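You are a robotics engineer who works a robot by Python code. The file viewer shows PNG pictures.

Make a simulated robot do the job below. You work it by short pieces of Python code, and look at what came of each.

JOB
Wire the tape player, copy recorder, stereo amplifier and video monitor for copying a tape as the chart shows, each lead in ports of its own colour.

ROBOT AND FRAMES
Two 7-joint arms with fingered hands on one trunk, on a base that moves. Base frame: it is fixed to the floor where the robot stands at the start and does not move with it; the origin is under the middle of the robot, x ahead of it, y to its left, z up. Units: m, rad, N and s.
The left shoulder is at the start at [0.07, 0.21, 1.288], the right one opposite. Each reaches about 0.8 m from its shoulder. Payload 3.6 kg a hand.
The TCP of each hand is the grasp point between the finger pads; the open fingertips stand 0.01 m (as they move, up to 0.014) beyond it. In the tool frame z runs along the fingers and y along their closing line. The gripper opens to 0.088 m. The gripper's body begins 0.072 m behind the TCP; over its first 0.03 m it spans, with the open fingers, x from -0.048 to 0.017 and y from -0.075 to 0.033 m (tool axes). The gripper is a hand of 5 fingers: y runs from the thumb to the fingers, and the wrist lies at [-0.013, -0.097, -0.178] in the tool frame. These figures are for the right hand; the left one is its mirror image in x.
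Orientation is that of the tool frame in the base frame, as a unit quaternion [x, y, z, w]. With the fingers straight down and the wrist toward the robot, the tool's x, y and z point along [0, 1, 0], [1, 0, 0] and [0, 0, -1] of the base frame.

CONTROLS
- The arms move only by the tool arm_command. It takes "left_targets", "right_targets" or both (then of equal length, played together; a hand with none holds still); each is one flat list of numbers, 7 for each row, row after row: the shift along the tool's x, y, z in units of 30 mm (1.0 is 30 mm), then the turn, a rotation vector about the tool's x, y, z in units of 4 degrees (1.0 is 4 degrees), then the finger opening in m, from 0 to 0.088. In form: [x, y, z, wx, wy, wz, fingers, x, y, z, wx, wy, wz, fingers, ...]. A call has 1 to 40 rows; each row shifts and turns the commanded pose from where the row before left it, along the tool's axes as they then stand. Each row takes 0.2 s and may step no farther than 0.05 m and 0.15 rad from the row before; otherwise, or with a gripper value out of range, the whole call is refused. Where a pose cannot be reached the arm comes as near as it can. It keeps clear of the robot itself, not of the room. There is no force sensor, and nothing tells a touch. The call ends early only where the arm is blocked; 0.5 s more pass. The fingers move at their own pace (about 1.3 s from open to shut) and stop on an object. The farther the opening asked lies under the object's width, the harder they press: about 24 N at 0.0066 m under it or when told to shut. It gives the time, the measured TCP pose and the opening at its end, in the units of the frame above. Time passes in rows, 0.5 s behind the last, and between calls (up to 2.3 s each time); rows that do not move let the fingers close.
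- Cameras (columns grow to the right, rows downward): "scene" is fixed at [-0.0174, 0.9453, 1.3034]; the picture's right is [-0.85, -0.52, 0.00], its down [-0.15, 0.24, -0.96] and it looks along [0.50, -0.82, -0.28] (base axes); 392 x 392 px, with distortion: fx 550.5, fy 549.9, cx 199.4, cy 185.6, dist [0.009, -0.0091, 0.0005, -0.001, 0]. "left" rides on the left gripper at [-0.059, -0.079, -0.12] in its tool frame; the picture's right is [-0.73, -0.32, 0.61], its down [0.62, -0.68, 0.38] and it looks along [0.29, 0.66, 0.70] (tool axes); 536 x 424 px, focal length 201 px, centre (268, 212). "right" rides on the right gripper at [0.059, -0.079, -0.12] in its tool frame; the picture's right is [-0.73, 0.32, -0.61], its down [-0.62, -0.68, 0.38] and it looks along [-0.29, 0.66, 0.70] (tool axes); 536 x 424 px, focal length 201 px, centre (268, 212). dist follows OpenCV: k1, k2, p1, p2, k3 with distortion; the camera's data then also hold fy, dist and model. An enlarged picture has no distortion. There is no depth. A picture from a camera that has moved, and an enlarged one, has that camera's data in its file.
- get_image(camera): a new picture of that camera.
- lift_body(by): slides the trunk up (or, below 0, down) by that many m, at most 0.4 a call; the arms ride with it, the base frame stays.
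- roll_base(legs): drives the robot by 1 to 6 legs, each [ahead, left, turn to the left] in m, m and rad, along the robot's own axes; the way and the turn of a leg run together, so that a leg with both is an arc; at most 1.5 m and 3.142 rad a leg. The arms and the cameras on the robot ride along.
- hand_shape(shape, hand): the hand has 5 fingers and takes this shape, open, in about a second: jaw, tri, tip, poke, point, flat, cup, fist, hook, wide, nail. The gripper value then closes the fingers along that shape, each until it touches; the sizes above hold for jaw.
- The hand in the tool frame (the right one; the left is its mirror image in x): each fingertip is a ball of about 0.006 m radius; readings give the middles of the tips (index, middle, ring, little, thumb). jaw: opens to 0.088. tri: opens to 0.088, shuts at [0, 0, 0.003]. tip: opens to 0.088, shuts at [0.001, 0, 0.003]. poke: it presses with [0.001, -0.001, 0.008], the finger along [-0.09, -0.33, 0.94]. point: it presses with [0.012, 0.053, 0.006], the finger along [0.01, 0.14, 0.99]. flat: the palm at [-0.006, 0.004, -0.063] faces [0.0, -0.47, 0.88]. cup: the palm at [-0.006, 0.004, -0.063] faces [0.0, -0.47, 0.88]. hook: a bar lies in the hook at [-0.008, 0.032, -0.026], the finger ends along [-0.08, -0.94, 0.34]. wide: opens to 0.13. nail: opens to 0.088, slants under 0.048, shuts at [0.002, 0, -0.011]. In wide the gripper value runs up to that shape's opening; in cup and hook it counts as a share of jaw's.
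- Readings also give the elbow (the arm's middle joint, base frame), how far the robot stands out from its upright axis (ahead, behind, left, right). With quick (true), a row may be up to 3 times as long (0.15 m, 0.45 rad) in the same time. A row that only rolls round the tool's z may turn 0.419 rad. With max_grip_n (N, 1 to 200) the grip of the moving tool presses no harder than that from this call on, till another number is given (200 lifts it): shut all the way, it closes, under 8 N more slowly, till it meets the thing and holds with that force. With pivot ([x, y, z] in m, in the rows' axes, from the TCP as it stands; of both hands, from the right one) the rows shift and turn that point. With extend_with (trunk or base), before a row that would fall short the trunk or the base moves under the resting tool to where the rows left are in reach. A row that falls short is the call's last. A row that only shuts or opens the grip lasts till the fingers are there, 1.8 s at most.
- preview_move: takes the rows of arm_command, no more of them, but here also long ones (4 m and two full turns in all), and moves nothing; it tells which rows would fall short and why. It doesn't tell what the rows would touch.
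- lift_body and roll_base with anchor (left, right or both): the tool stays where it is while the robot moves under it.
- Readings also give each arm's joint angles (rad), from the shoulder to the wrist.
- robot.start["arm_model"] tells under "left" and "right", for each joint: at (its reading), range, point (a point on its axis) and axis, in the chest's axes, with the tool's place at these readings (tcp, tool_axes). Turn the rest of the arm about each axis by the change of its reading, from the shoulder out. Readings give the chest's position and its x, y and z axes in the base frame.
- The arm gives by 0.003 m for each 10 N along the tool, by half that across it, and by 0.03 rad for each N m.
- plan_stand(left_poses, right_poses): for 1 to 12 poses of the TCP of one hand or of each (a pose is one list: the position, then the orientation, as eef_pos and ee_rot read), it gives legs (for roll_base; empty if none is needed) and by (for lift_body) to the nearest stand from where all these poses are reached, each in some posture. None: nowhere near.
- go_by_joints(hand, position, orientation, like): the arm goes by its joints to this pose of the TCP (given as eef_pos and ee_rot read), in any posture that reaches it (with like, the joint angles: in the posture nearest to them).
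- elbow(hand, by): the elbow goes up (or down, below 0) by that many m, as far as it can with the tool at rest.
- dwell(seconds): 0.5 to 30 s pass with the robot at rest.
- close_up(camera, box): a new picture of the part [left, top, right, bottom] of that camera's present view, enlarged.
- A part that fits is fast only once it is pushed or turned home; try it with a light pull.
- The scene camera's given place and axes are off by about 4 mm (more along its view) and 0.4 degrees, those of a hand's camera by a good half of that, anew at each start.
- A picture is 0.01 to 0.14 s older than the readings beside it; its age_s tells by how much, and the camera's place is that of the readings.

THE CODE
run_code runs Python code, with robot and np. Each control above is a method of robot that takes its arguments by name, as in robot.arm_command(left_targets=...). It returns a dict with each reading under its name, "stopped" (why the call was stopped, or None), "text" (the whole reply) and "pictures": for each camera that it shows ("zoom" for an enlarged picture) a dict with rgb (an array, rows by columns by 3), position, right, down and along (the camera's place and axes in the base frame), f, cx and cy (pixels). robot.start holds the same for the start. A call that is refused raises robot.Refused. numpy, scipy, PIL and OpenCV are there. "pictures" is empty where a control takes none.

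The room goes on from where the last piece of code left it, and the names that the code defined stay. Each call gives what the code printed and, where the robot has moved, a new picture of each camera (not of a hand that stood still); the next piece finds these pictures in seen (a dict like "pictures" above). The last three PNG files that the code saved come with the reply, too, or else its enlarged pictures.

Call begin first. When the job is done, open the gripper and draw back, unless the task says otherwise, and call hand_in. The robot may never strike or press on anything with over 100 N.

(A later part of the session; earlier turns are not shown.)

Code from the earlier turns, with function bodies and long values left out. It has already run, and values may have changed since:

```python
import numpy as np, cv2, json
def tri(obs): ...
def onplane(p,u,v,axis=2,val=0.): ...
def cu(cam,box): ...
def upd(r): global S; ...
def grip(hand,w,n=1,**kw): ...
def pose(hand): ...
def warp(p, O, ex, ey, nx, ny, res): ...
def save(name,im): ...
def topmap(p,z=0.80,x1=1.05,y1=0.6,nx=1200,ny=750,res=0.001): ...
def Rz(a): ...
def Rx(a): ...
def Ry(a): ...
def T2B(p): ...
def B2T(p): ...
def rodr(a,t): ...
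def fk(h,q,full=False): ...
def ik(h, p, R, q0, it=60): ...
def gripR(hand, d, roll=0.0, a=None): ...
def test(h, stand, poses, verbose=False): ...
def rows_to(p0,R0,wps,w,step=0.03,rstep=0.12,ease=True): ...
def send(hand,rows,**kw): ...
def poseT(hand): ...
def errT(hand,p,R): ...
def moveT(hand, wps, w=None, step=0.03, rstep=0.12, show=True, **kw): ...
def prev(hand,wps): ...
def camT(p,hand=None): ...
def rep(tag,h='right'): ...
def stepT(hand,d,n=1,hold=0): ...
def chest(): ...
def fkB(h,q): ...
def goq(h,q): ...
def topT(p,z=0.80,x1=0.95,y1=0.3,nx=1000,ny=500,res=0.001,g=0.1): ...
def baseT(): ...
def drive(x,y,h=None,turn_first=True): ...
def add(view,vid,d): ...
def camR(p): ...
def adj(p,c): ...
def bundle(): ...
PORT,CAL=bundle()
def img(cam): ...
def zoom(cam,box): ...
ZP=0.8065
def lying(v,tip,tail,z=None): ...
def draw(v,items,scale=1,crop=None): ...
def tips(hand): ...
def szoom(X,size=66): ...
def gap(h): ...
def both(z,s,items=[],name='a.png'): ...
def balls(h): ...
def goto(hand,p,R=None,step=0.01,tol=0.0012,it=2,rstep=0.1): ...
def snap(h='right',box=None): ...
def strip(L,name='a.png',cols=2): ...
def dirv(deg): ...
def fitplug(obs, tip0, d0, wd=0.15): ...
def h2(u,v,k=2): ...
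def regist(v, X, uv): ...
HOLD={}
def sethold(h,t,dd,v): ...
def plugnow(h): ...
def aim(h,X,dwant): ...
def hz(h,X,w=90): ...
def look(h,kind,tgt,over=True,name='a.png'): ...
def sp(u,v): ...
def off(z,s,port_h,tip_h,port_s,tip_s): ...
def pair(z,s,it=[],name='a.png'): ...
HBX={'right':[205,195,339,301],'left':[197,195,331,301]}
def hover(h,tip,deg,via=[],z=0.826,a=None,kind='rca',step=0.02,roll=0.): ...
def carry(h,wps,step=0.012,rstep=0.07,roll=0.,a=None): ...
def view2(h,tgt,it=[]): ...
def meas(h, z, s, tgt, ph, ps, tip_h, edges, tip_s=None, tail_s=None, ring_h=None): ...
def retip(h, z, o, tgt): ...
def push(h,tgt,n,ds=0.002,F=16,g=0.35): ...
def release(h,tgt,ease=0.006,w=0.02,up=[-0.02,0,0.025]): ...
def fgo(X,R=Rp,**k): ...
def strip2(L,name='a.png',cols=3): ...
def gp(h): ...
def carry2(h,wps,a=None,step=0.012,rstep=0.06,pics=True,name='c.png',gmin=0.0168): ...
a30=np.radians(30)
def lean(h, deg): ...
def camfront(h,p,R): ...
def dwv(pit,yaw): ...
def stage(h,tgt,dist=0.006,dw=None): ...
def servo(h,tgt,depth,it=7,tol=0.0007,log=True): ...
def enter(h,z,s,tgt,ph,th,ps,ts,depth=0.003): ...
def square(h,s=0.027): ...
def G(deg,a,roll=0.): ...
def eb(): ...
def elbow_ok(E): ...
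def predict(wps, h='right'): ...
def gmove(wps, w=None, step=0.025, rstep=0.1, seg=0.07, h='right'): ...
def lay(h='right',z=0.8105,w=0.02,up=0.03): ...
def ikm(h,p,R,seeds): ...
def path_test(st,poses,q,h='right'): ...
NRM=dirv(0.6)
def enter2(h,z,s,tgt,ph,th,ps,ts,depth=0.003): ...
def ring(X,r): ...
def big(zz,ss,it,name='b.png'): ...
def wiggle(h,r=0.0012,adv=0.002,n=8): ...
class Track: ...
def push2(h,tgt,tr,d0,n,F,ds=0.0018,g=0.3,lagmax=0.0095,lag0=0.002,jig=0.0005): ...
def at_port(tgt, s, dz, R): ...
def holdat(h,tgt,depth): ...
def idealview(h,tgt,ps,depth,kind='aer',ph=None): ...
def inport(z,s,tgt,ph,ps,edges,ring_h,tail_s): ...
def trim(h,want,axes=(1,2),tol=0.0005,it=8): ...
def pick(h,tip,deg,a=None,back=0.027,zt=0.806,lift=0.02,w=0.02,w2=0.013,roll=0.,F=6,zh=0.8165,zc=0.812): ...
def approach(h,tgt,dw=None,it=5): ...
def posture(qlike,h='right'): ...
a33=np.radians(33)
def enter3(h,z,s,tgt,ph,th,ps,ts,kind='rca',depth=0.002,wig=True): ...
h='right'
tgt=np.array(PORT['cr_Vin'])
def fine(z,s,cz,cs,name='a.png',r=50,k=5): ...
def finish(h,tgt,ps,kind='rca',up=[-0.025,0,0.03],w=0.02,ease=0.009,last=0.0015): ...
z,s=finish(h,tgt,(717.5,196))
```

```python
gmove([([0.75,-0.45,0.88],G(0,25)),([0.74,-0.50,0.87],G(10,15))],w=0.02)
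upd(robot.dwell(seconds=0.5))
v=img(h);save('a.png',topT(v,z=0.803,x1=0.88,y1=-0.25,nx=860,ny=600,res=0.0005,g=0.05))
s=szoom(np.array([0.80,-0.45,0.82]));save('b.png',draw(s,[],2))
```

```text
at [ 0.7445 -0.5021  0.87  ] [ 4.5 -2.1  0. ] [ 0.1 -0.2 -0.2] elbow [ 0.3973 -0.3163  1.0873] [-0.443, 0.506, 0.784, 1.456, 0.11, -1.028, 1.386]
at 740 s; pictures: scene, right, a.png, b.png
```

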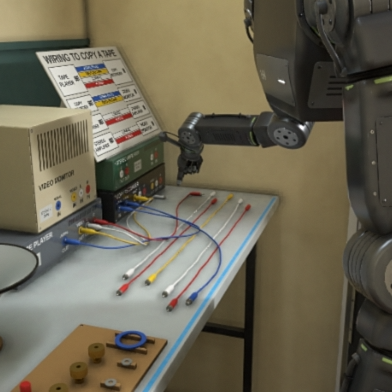

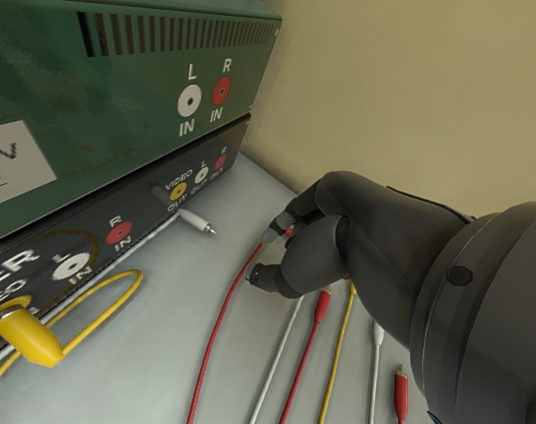

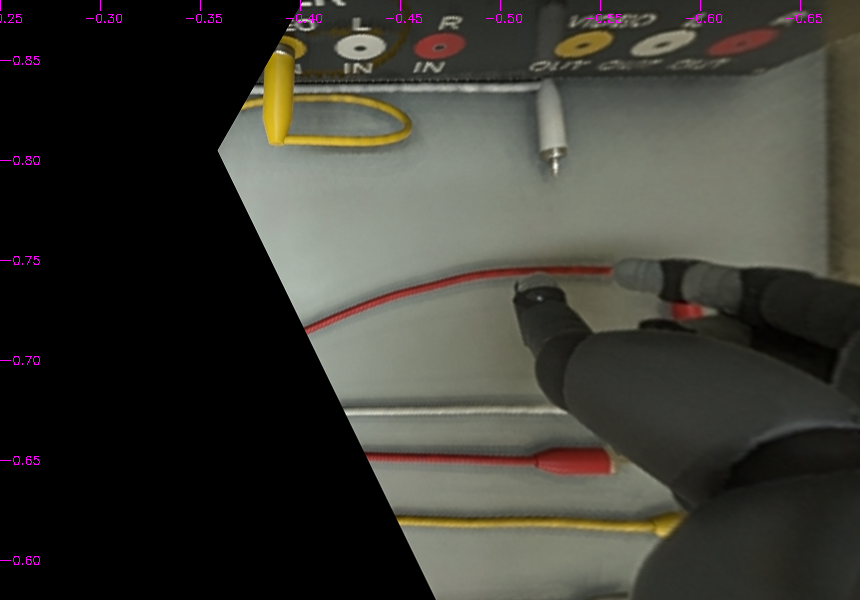

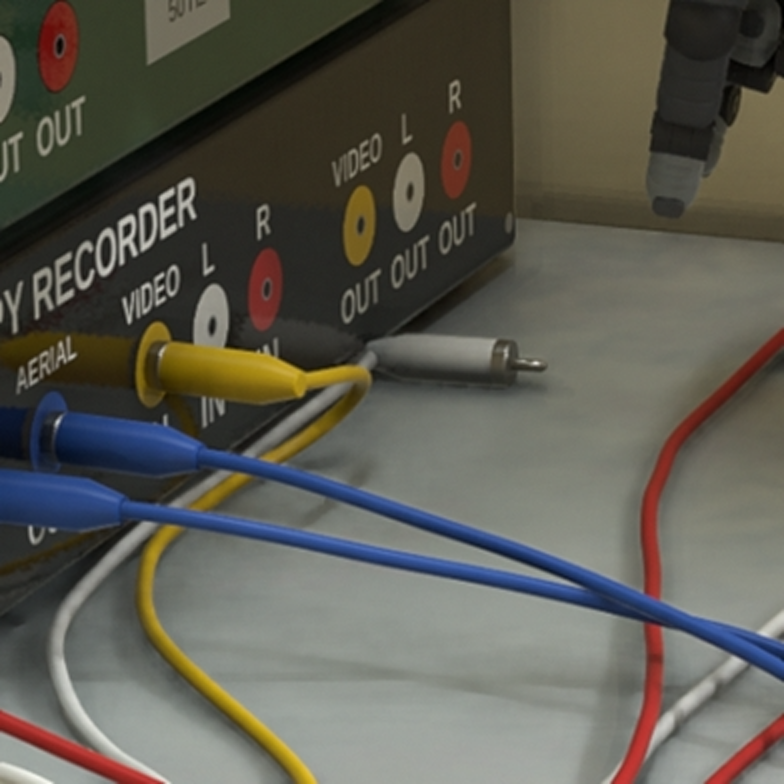

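```python
print(tri([(v,139,275),(s,367/2,378/2)]))
a,b,d=lying(v,(216,234),(178,210))
R=G(4,30)
g=a+dirv(4)*0.023
print(camfront(h,g,R))
gmove([([0.78,-0.52,0.85],G(4,28)),([g[0],g[1],0.828],R)],w=0.02)
upd(robot.dwell(seconds=0.5))
z=zoom(h,HBX[h]);s=szoom(np.array([g[0],g[1],0.81]));pair(z,s,[('rca',a,d)]+balls(h))
```

```text
(array([ 0.8067, -0.4497,  0.8246]), [0.0018, 0.0018])
tip [ 0.7907 -0.5253  0.8065] tail [ 0.8382 -0.5205  0.8065] len 0.0477 dir deg -174.2
0.8158684396768819
at [ 0.8137 -0.523   0.8285] [0.1 0.7 0.5] [-0.2  0.3  0.2] elbow [ 0.4706 -0.2903  1.0766] [-0.138, 0.546, 0.763, 0.981, -0.04, -0.62, 1.522]
at 743 s; pictures: scene, right, a.png
```

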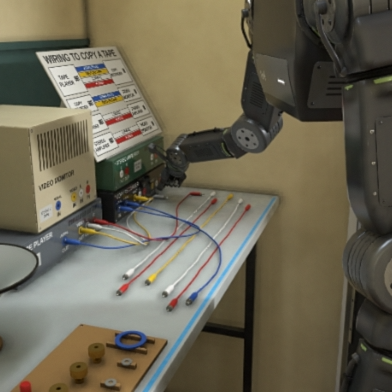

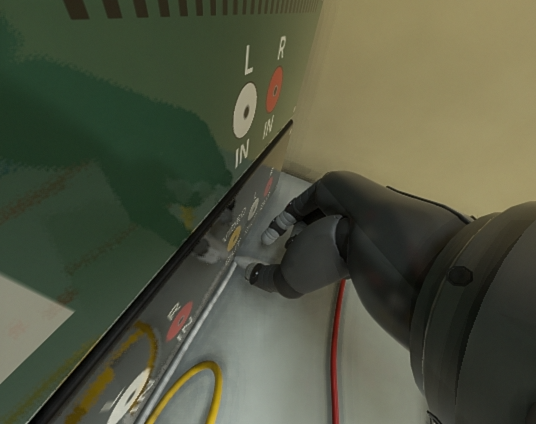

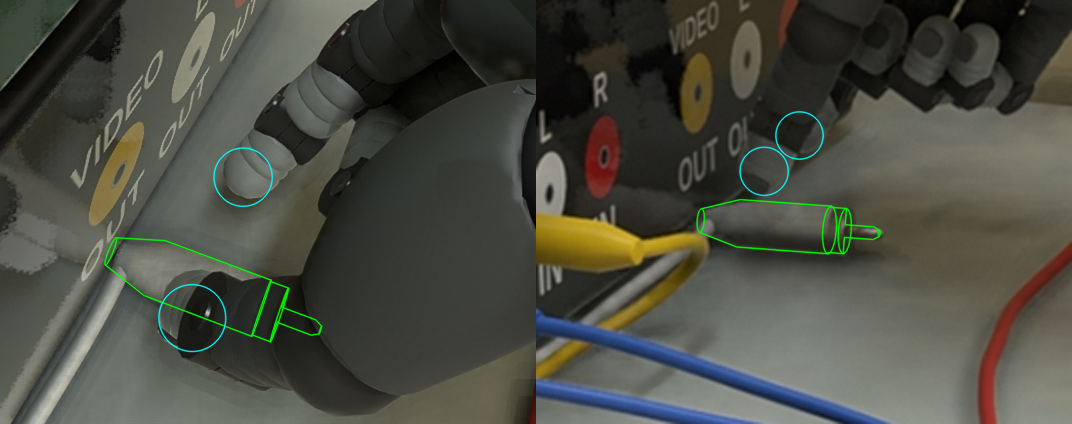

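```python
z,s=pick(h,(a[0],a[1]),5,a=a30,back=-0.024,zt=0.805,w=0.019,w2=0.015,F=6,lift=0.012)
if gp(h)>0.0175:
    ok=carry2(h,[([0.77,-0.53,0.826],20,0,a30),([0.712,-0.52,0.822],45,0,np.radians(24))],step=0.012,rstep=0.08)
    eb()
```

```text
right at [ 0.8142 -0.5236  0.8172] err [-0.4 -0.4  0.7] [-0.  -0.4 -0.2] [-0.113, 0.553, 0.754, 0.906, -0.044, -0.555, 1.52]
near [ 0.8152 -0.5226  0.8116] gap 27.4 open 13.6 idx [ 0.3 13.6  4.6] th [ -0.3 -13.8   3.2]
down [ 0.8141 -0.5228  0.8098] gap 27.4 open 16.6 idx [-0.2 13.7  3.1] th [  0.3 -13.7   1.9] balls [0.8071 0.8083]
shut [ 0.8131 -0.5227  0.8085] gap 19.5 open 9.4 idx [0.5 8.1 3.7] th [  2.8 -11.2   2.1] balls [0.8056 0.8081]
up [ 0.8148 -0.5247  0.8194] gap 21.2 open 8.0 idx [ 0.3 10.5  3.6] th [  0.9 -10.7   3. ]
[ 0.7702 -0.5291  0.8269] 20 gap 20.2 open 7.9  [-0.473, 0.658, 0.611, 1.035, 0.482, -0.38, 1.292]
[ 0.7111 -0.5201  0.8218] 45 gap 20.0 open 7.6  [-0.883, 1.065, 0.023, 1.031, 1.044, 0.166, 1.26]
elbow [ 0.4384 -0.4113  1.2131] [-0.883, 1.065, 0.023, 1.031, 1.044, 0.166, 1.26]
at 754 s; pictures: scene, right, b.png, c.png
```

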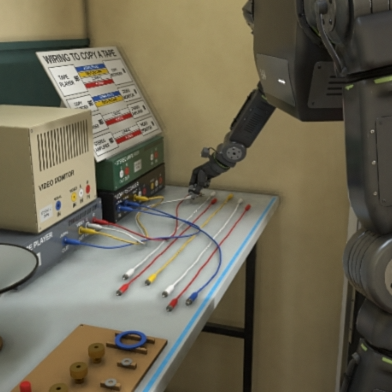

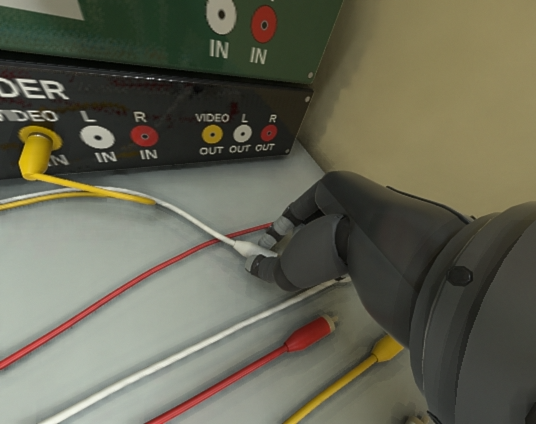

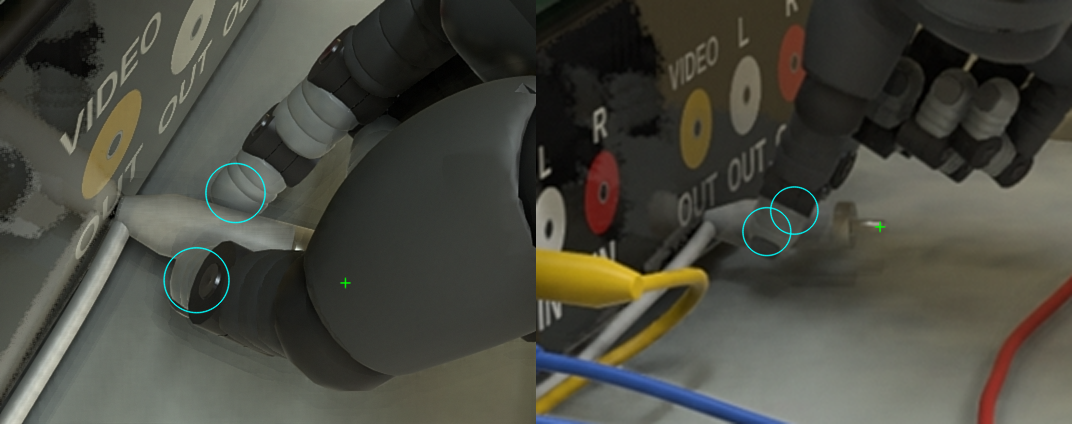

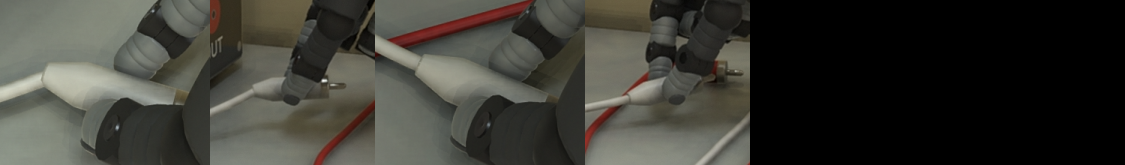

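```python
lay(z=0.811,w=0.02,up=0.03)
gmove([([0.712,-0.52,0.845],G(45,3))],w=0.02)
r=upd(robot.lift_body(by=-0.065,anchor='right'));print(r['stopped'],chest()[0],poseT(h)[0]);eb()
gmove([([0.712,-0.52,0.828],G(45,0))],w=0.02)
upd(robot.dwell(seconds=0.5))
z=zoom(h,HBX[h]);s=szoom(np.array([0.712,-0.52,0.81]));pair(z,s,[('rca',np.array([0.712,-0.52,ZP])-dirv(45)*0.024,dirv(-135))]+balls(h))
```

```text
at [ 0.7119 -0.5201  0.8477] [-0.1 -0.1  2.7] [ 0.3 -0.1 -0.2] elbow [ 0.392  -0.3966  1.1832] [-0.857, 0.827, 0.527, 1.328, 0.548, -0.553, 1.091]
None [0.2404 0.0846 1.2646] [ 0.7116 -0.5203  0.8481]
elbow [ 0.3703 -0.412   1.1553] [-1.068, 0.834, 0.749, 1.538, 0.644, -0.679, 1.073]
at [ 0.7119 -0.5205  0.828 ] [-0.1 -0.5  0. ] [-0.1 -0.  -0.1] elbow [ 0.3764 -0.4026  1.1322] [-0.955, 0.812, 0.688, 1.494, 0.553, -0.728, 1.044]
at 762 s; pictures: scene, right, left, a.png
```

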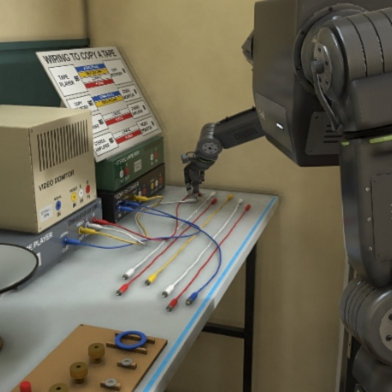

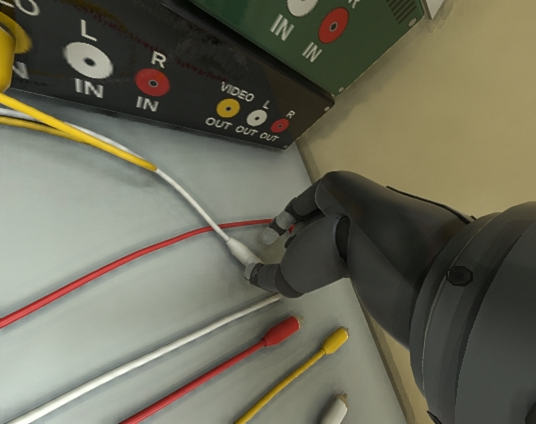

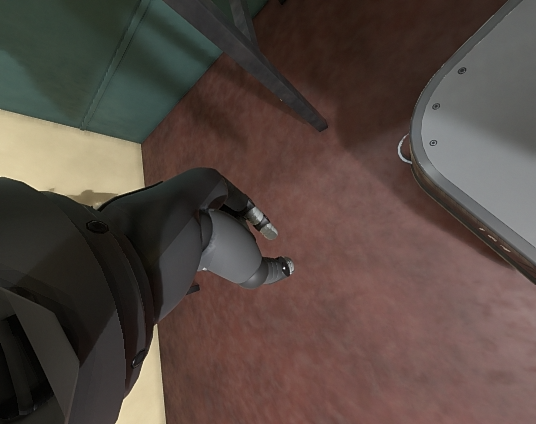

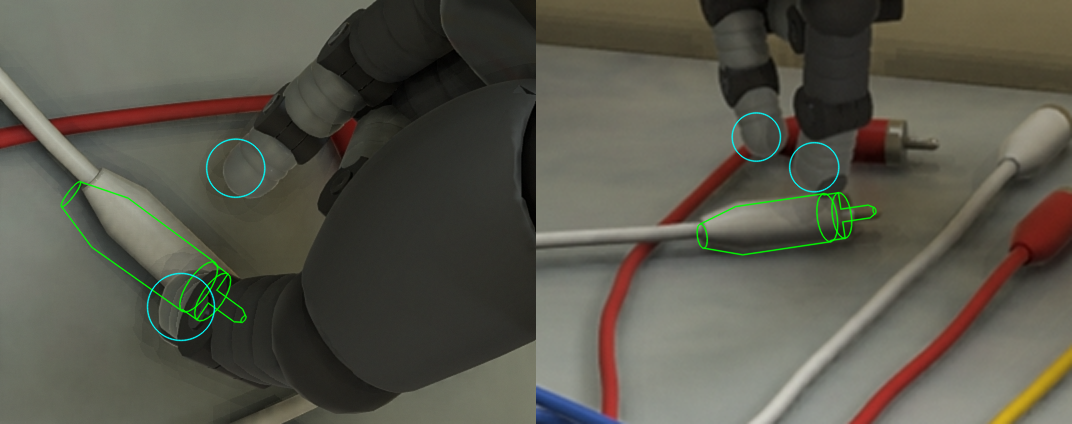

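```python
b=onplane(z,90,181,2,ZP);m=onplane(z,192,276,2,ZP);d=(m-b)/np.linalg.norm(m-b);a=b+d*0.047;deg=np.degrees(np.arctan2(d[1],d[0]));print(a,deg)
z,s=pick(h,(a[0],a[1]),deg+180,a=np.radians(0),back=-0.026,zt=0.805,w=0.02,w2=0.015,F=6,lift=0.014)
if gp(h)>0.0175:
    ok=carry2(h,[([0.705,-0.51,0.828],75,0,np.radians(0)),([0.69,-0.50,0.828],102,0,np.radians(0)),([0.685,-0.495,0.828],128,0,np.radians(-4)),([0.712,-0.51,0.822],152,0,np.radians(-8))],step=0.012,rstep=0.08)
    eb()
    if ok:
        lay(z=0.811,w=0.02,up=0.025)
        upd(robot.dwell(seconds=0.5));z=zoom(h,HBX[h]);s=szoom(np.array([0.71,-0.508,0.81]));pair(z,s)
```

```text
[ 0.693  -0.5374  0.8065] -142.3153616974065
right at [ 0.7136 -0.5207  0.8174] err [0.  0.8 0.9] [0.1 0.  0.4] [-0.86, 0.787, 0.656, 1.47, 0.468, -0.819, 1.143]
near [ 0.7117 -0.5195  0.8108] gap 20.6 open 13.4 idx [1.1 9.9 2.9] th [  0.9 -10.7   1.8]
down [ 0.7115 -0.5191  0.8093] gap 23.3 open 15.4 idx [ 1.  10.9  2.9] th [  0.3 -12.4   2.7] balls [0.8065 0.8065]
shut [ 0.7118 -0.5193  0.8094] gap 20.0 open 12.9 idx [0.9 9.6 3.2] th [  1.5 -10.3   1.2] balls [0.8063 0.8081]
up [ 0.7113 -0.5194  0.8216] gap 20.0 open 12.3 idx [0.9 9.6 3.2] th [  1.5 -10.3   1.2]
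[ 0.706  -0.5116  0.8278] 75 gap 18.5 open 9.2  [-0.881, 0.693, 0.824, 1.407, 1.129, -0.614, -0.075]
[ 0.6903 -0.4986  0.8284] 102 gap 19.6 open 9.5  [-0.862, 0.703, 0.871, 1.279, 1.641, -0.798, -0.942]
[ 0.6844 -0.4954  0.8284] 128 gap 20.9 open 9.6  [-0.778, 0.757, 0.881, 1.121, 1.765, -1.072, -1.501]
[ 0.7121 -0.5106  0.8225] 152 gap 19.3 open 10.3 [-0.476, 0.974, 0.654, 0.632, 1.85, -1.323, -2.077]
elbow [ 0.4747 -0.3849  1.1147] [-0.476, 0.974, 0.654, 0.632, 1.85, -1.323, -2.077]
at 782 s; pictures: scene, right, b.png, c.png, a.png
```

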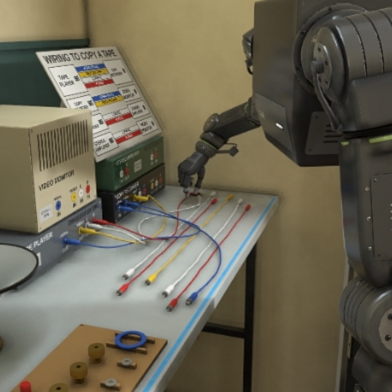

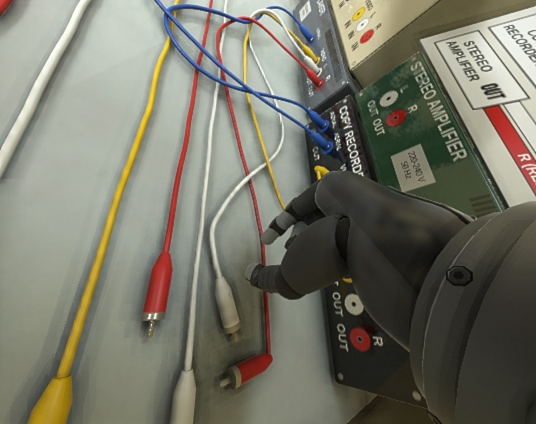

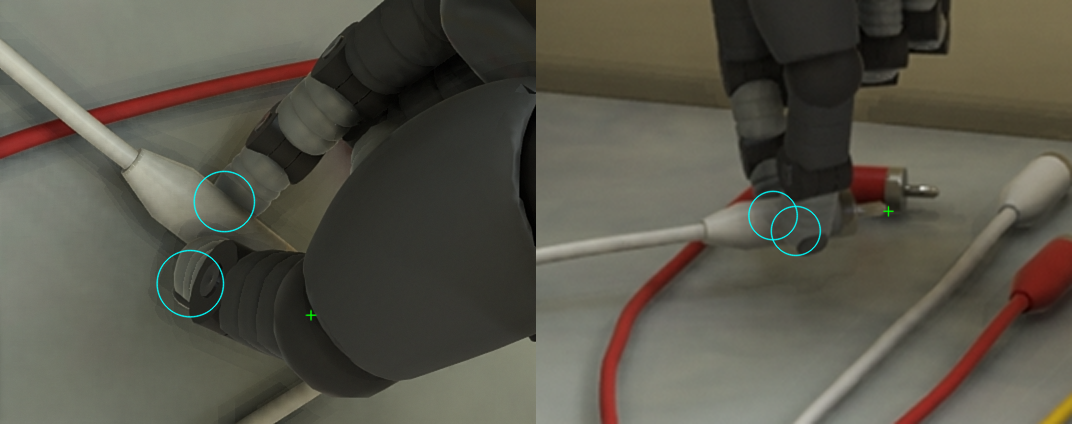

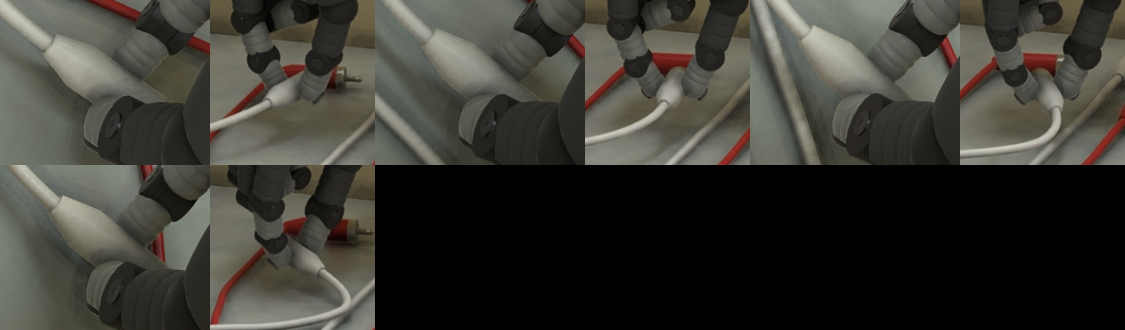

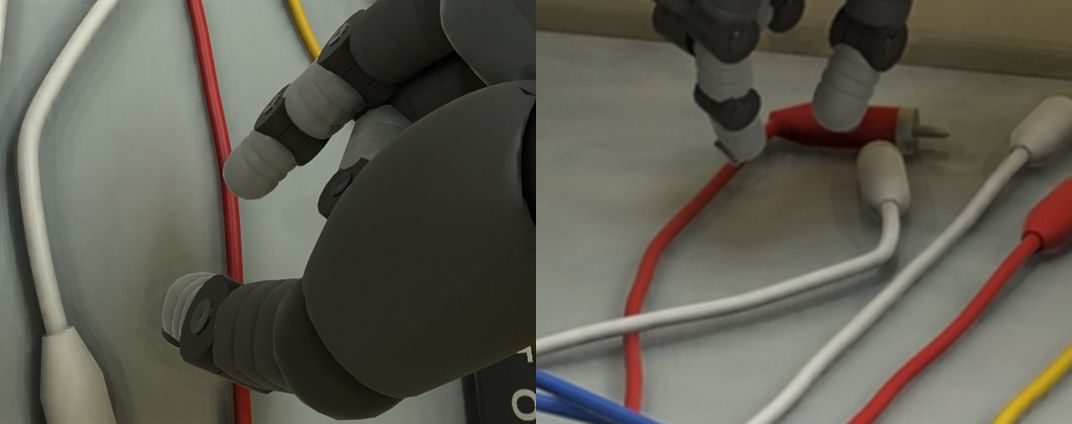

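```python
v=img(h);a,b,d=lying(v,(236,340),(219,277));deg=np.degrees(np.arctan2(d[1],d[0]))
g=a-d*0.027
for tl in (27,):
    wps=[([0.70,-0.50,0.87],G(120,0)),([0.70,-0.50,0.88],G(60,8)),([0.70,-0.50,0.87],G(0,22)),([0.70,-0.52,0.85],G(-40,tl)),([g[0],g[1],0.83],G(deg,tl)),([g[0],g[1],0.806],G(deg,tl))]
    predict(wps)
save('a.png',draw(v,[('rca',a,d)],4,(160,220,320,400)))
```

```text
tip [ 0.7103 -0.5706  0.8065] tail [ 0.692  -0.5274  0.8065] len 0.0468 dir deg -67.0
  pred [ 0.7  -0.5   0.87] q [-0.97  0.87  0.88  1.19  1.94 -0.97 -1.28] err 0.000 elbow [ 0.39 -0.41  1.15] 
  pred [ 0.7  -0.5   0.88] q [-1.12  0.72  0.91  1.62  1.03 -0.62  0.49] err 0.000 elbow [ 0.33 -0.41  1.15] 
  pred [ 0.7  -0.5   0.87] q [-0.57  0.38  0.94  1.79  0.1  -1.2   1.52] err 0.000 elbow [ 0.34 -0.31  1.02] 
  pred [ 0.7  -0.52  0.85] q [-0.15  0.32  0.96  1.56 -0.43 -1.41  1.93] err 0.025 elbow [ 0.43 -0.25  0.98] 
  pred [ 0.7   -0.546  0.83 ] q [ 0.31  0.38  1.25  1.13 -0.95 -1.41  2.12] err 0.014 elbow [ 0.55 -0.21  1.01] 
  pred [ 0.7   -0.546  0.806] q [ 0.32  0.39  1.26  1.03 -0.97 -1.39  2.19] err 0.000 elbow [ 0.55 -0.22  1.01]
at 782 s; pictures: a.png
```

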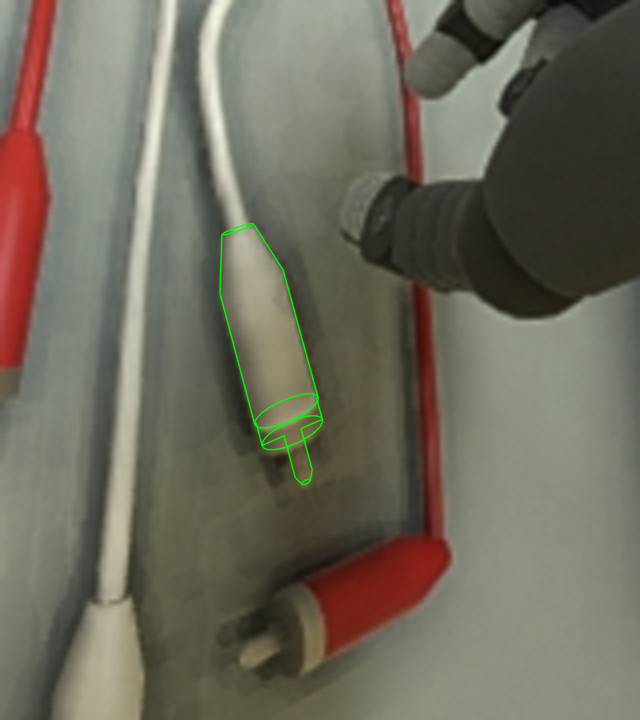

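```python
gmove([([0.70,-0.50,0.87],G(120,0)),([0.70,-0.50,0.875],G(60,8)),([0.70,-0.51,0.86],G(0,25))],w=0.02)
r=upd(robot.lift_body(by=0.04,anchor='right'));print(r['stopped'],chest()[0],poseT(h)[0]);eb()
for tl in (28,33):
    wps=[([0.70,-0.53,0.84],G(-40,tl)),([g[0],g[1],0.826],G(deg,tl)),([g[0],g[1],0.806],G(deg,tl))]
    predict(wps);prev(h,wps)
```

```text
at [ 0.7    -0.5107  0.8613] [-0.  -0.7  1.3] [-0.2 -0.1 -0.5] elbow [ 0.3776 -0.2446  0.9807] [-0.311, 0.22, 1.136, 1.735, 0.009, -1.108, 1.199]
None [0.2397 0.0865 1.3047] [ 0.7012 -0.5108  0.8602]
elbow [ 0.3798 -0.2413  1.0211] [-0.298, 0.206, 1.105, 1.611, -0.028, -0.979, 1.23]
  pred [ 0.7  -0.53  0.84] q [ 0.08  0.22  1.19  1.36 -0.67 -1.17  1.83] err 0.000 elbow [ 0.48 -0.2   1.01] 
  pred [ 0.7   -0.546  0.826] q [ 0.29  0.42  1.22  0.93 -0.93 -1.35  2.29] err 0.000 elbow [ 0.55 -0.22  1.05] 
  pred [ 0.7   -0.546  0.806] q [ 0.29  0.45  1.22  0.81 -0.95 -1.29  2.36] err 0.000 elbow [ 0.55 -0.23  1.06] 
every row is in reach
right fingertips at the last pose, as now bent (base frame): [[0.789, -0.392, 0.802], [0.789, -0.359, 0.838], [0.782, -0.344, 0.837], [0.777, -0.335, 0.838], [0.816, -0.372, 0.804]]
  pred [ 0.7  -0.53  0.84] q [ 0.08  0.18  1.22  1.38 -0.72 -1.08  1.88] err 0.000 elbow [ 0.47 -0.18  1.01] 
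  pred [ 0.7   -0.546  0.826] q [ 0.29  0.37  1.25  0.96 -1.02 -1.28  2.35] err 0.000 elbow [ 0.54 -0.21  1.04] 
  pred [ 0.7   -0.546  0.806] q [ 0.29  0.4   1.25  0.84 -1.04 -1.23  2.43] err 0.000 elbow [ 0.55 -0.22  1.05] 
every row is in reach
right fingertips at the last pose, as now bent (base frame): [[0.79, -0.392, 0.802], [0.788, -0.357, 0.835], [0.781, -0.342, 0.834], [0.776, -0.333, 0.833], [0.816, -0.372, 0.804]]
at 794 s; pictures: scene, right, left
```

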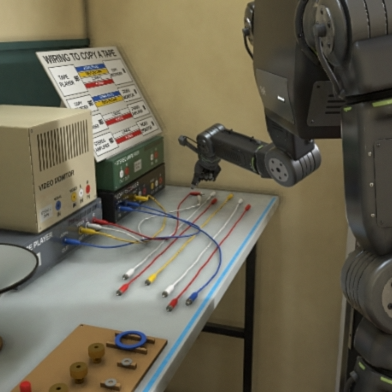

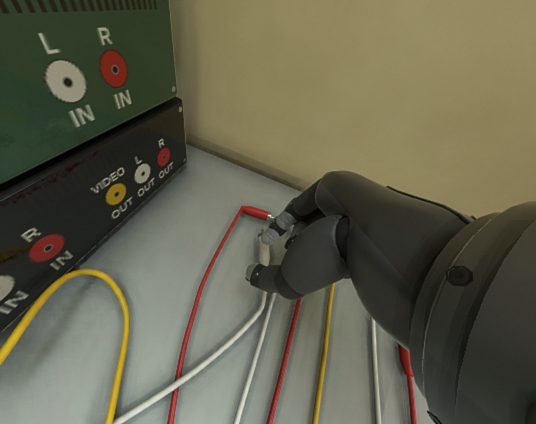

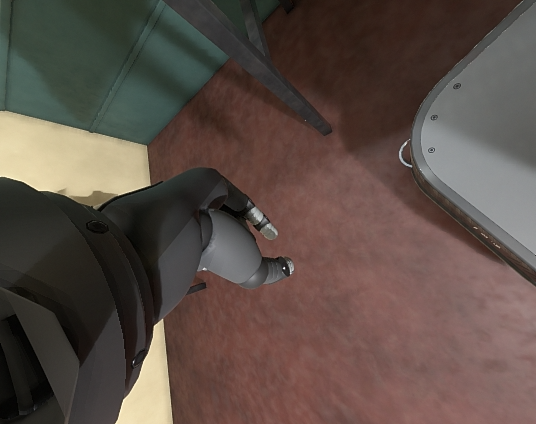

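```python
gmove([([0.70,-0.53,0.845],G(-40,33)),([g[0],g[1],0.826],G(deg,33))],w=0.02)
upd(robot.dwell(seconds=0.5))
z=zoom(h,HBX[h]);s=szoom(g);pair(z,s,[('rca',a,d)]+balls(h))
```

```text
at [ 0.7017 -0.5462  0.8272] [ 2.  -0.5  1.2] [ 0.  -0.1  0.2] elbow [ 0.5566 -0.2026  1.045 ] [0.337, 0.353, 1.325, 0.988, -1.093, -1.243, 2.311]
at 800 s; pictures: scene, right, a.png
```

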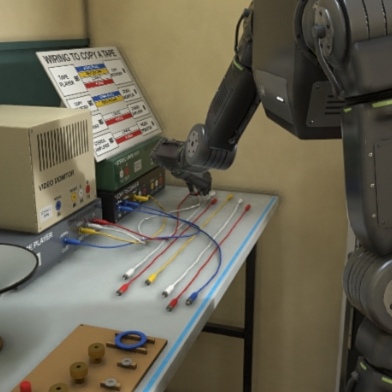

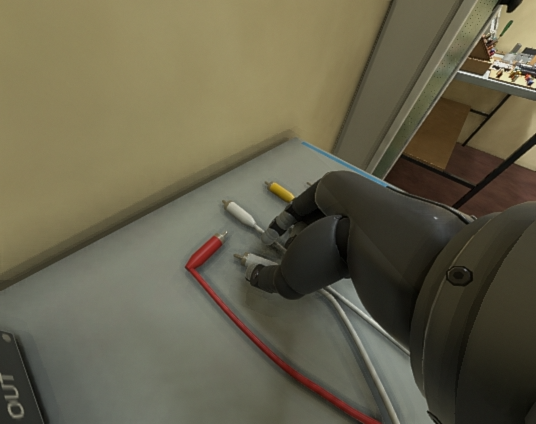

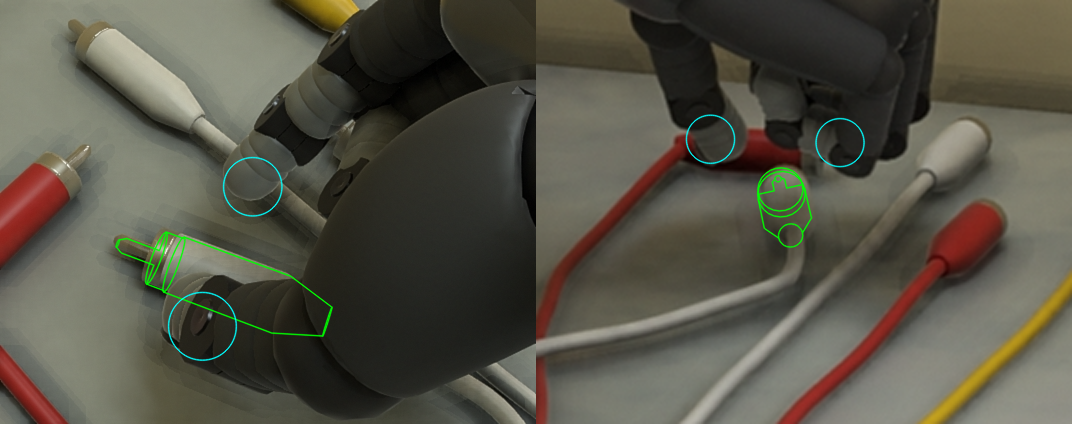

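```python
a=onplane(z,112,238,2,ZP);print(a)
z,s=pick(h,(a[0],a[1]),deg,a=a33,back=0.028,zt=0.803,w=0.02,w2=0.015,F=6,lift=0.018)
```

```text
[ 0.7103 -0.5722  0.8065]
right at [ 0.6982 -0.5465  0.8164] err [-1.1 -0.  -0.1] [0.1 0.1 0.2] [0.33, 0.363, 1.325, 0.939, -1.096, -1.222, 2.347]
near [ 0.6981 -0.5458  0.8124] gap 26.5 open 14.7 idx [ 0.5 12.8  3. ] th [  0.3 -13.7   3.1]
down [ 0.6987 -0.5452  0.8093] gap 27.1 open 17.1 idx [ 0.5 12.8  3. ] th [  2.8 -14.1   1.2] balls [0.8071 0.8098]
shut [ 0.6984 -0.5452  0.8094] gap 20.0 open 14.7 idx [0.4 9.7 3. ] th [  1.7 -10.2   2. ] balls [0.8071 0.8086]
up [ 0.699  -0.5462  0.8264] gap 20.8 open 11.9 idx [ 0.7 10.5  3.4] th [  1.2 -10.3   2.3]
at 808 s; pictures: scene, right, b.png
```

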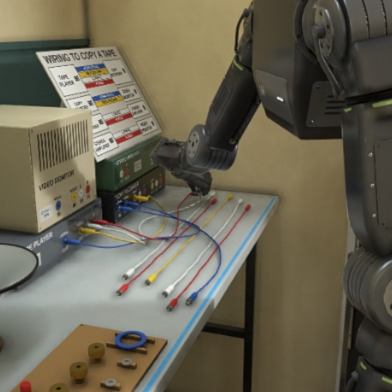

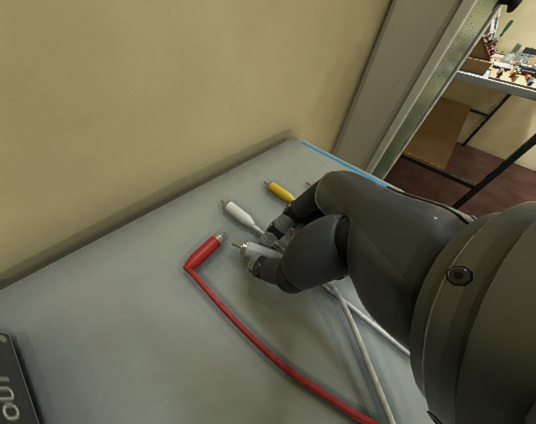

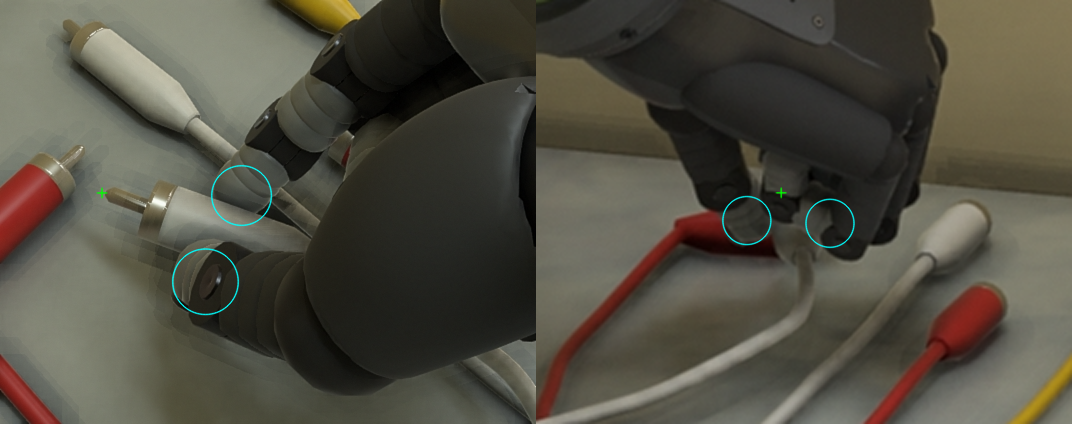

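```python
tgt=np.array(PORT['cr_Lin'])+[0,-0.0014,0];print(tgt)
ok=carry2(h,[([0.685,-0.525,0.845],-45,0,a33),([0.685,-0.49,0.858],-20,0,a33),([0.73,-0.45,0.858],-5,0.1,np.radians(31)),([0.783,-0.428,0.846],-3,0.25,np.radians(31))],step=0.012,rstep=0.08)
upd(robot.dwell(seconds=0.5));eb()
z=hz(h,poseT(h)[0]+[0.025,0,0]);s=szoom(tgt+[-0.02,0,0]);pair(z,s)
```

```text
[ 0.8351 -0.4277  0.8407]
[ 0.6842 -0.5248  0.8464] -45 gap 20.6 open 10.9 [0.169, 0.117, 1.319, 1.447, -0.827, -1.087, 1.854]
[ 0.6854 -0.4901  0.8565] -20 gap 20.6 open 10.9 [-0.047, -0.002, 1.248, 1.695, -0.412, -0.958, 1.45]
[ 0.7309 -0.4522  0.8567] -5 gap 20.7 open 10.9 [-0.098, 0.059, 1.152, 1.705, -0.127, -1.023, 1.236]
[ 0.7818 -0.4234  0.8488] -3 gap 19.5 open 11.6 [0.021, 0.141, 1.115, 1.573, -0.077, -1.098, 1.23]
elbow [ 0.4549 -0.1819  1.0055] [0.021, 0.141, 1.115, 1.573, -0.077, -1.096, 1.23]
at 815 s; pictures: scene, right, c.png, a.png
```

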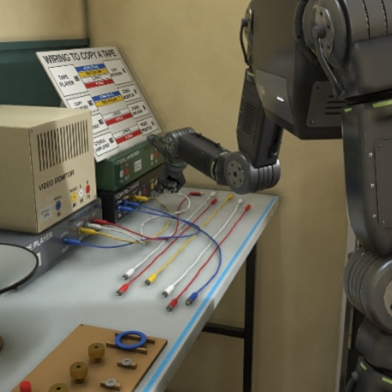

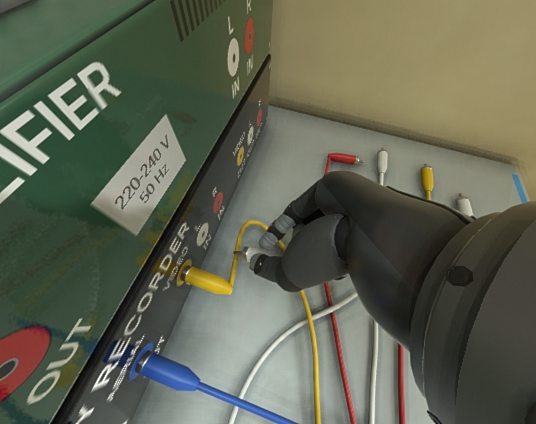

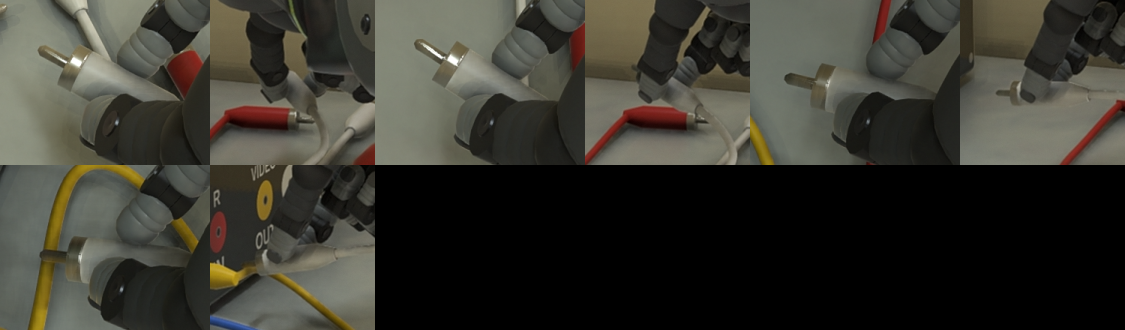

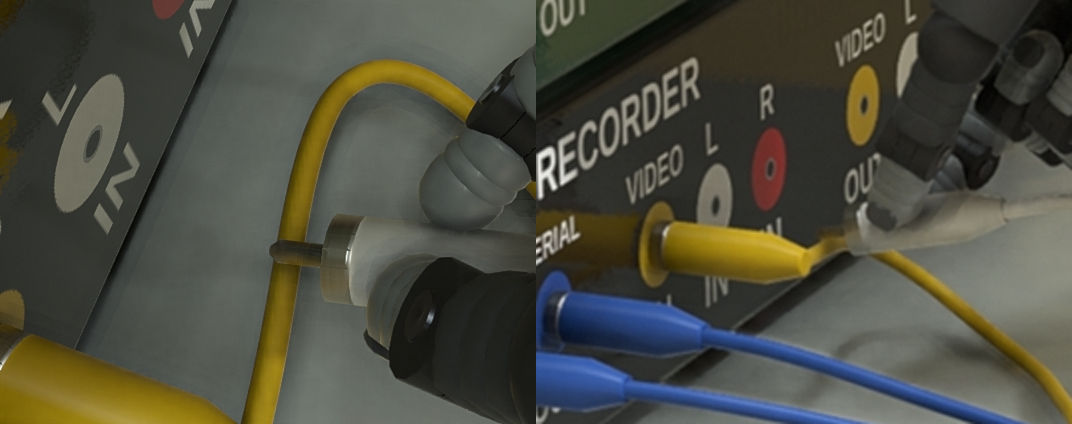

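```python
zz,ss,t,dd=meas(h,z,s,tgt,(92,143),(715,205),(270,251),[(380,218),(420,222),(362,304)],None,(1003,209),(353,262))
print(tri([(z,92,143),(s,*sp(715,205))]))
pair(zz,ss,[('rca',t,dd)]+balls(h))
p1,R1=aim(h,tgt-NRM*0.0,NRM);print(camfront(h,p1,R1),np.degrees(np.arcsin(R1[0,2])),R1)
```

```text
tip [ 0.807  -0.4219  0.8361] yaw 8.5 pitch -13.1 maxres 1.4
offset [28.  -5.8  4.6] axis-mid [-0.8 -1.7 -4.7]
(array([ 0.835 , -0.4272,  0.8412]), [0.0001, 0.0001])
0.7854962980277991 45.84851073807059 [[ 0.6848 -0.1274  0.7175]
 [-0.2819 -0.9543  0.0996]
 [ 0.672  -0.2704 -0.6894]]
at 815 s; pictures: a.png
```

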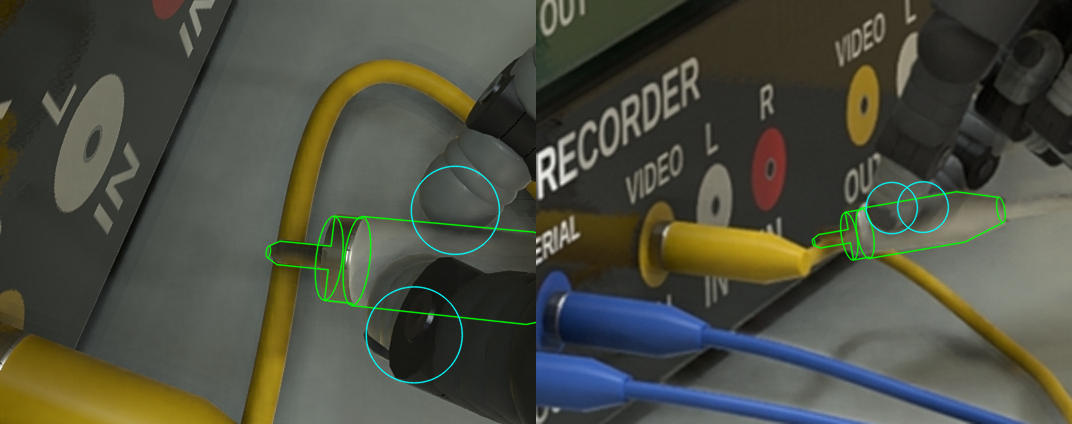

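```python
ok=carry2(h,[([0.768,-0.45,0.85],-6,0.15,a33),([0.762,-0.505,0.835],-10,0.0,a33),([0.768,-0.512,0.818],-10,0.0,a33)],step=0.012,rstep=0.08,gmin=0.012)
upd(robot.dwell(seconds=0.5))
z=zoom(h,HBX[h]);s=szoom(poseT(h)[0]);pair(z,s,balls(h))
```

```text
[ 0.7698 -0.4515  0.849 ] -6 gap 18.4 open 11.6 [-0.021, 0.129, 1.131, 1.569, -0.134, -0.99, 1.285]
[ 0.7623 -0.5067  0.8352] -10 gap 17.3 open 8.0  [0.007, 0.188, 1.173, 1.388, -0.34, -0.805, 1.382]
[ 0.766  -0.5126  0.8186] -10 gap 8.9 open 0.3 i [0.028, 0.218, 1.178, 1.285, -0.367, -0.738, 1.407]
WEAK/LOST
at 819 s; pictures: scene, right, c.png, a.png
```

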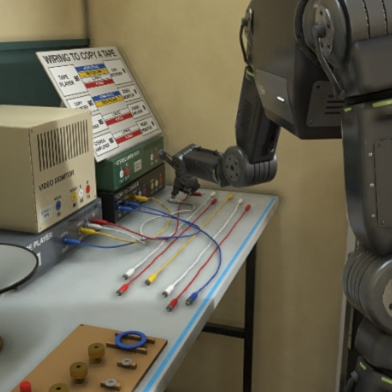

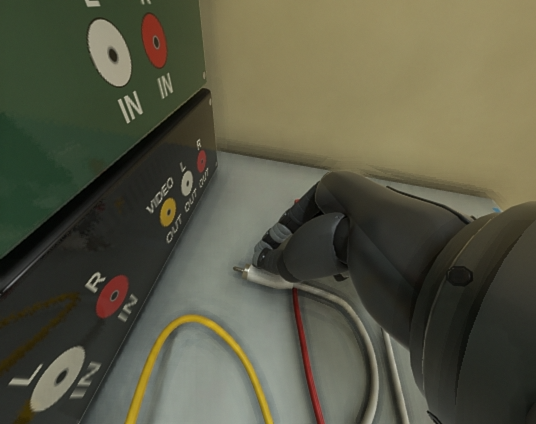

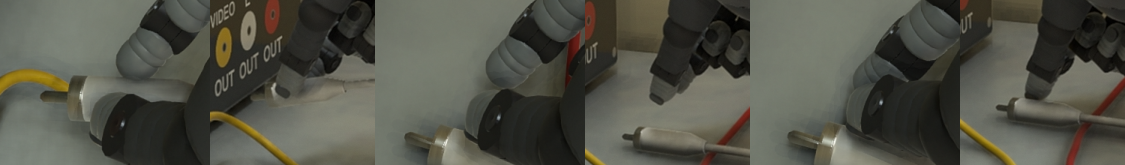

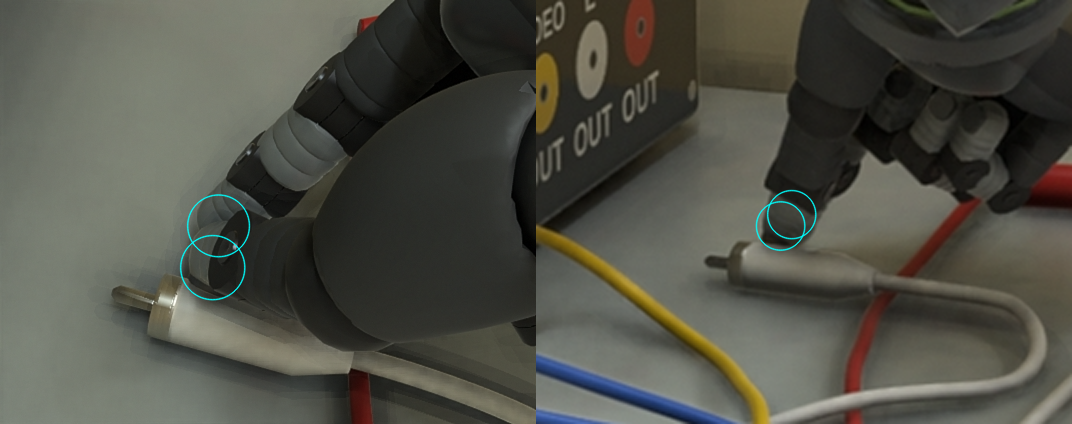

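```python
v0=img(h);a,b,d=lying(z,(112,293),(352,363))
gmove([([0.75,-0.50,0.86],G(0,25)),([0.74,-0.50,0.89],G(5,15))],w=0.02)
upd(robot.dwell(seconds=0.5))
v=img(h);save('a.png',topT(v,z=0.803,x1=0.88,y1=-0.25,nx=860,ny=600,res=0.0005,g=0.05))
s=szoom(np.array([0.78,-0.44,0.82]));save('b.png',draw(s,[],2))
```

```text
tip [ 0.7868 -0.5035  0.8065] tail [ 0.7396 -0.499   0.8065] len 0.0474 dir deg -5.4
at [ 0.7401 -0.499   0.89  ] [0.1 1.  0. ] [-0.1  0.1  0. ] elbow [ 0.4304 -0.2464  1.0226] [-0.152, 0.311, 1.073, 1.604, -0.101, -1.222, 1.037]
at 822 s; pictures: scene, right, a.png, b.png
```

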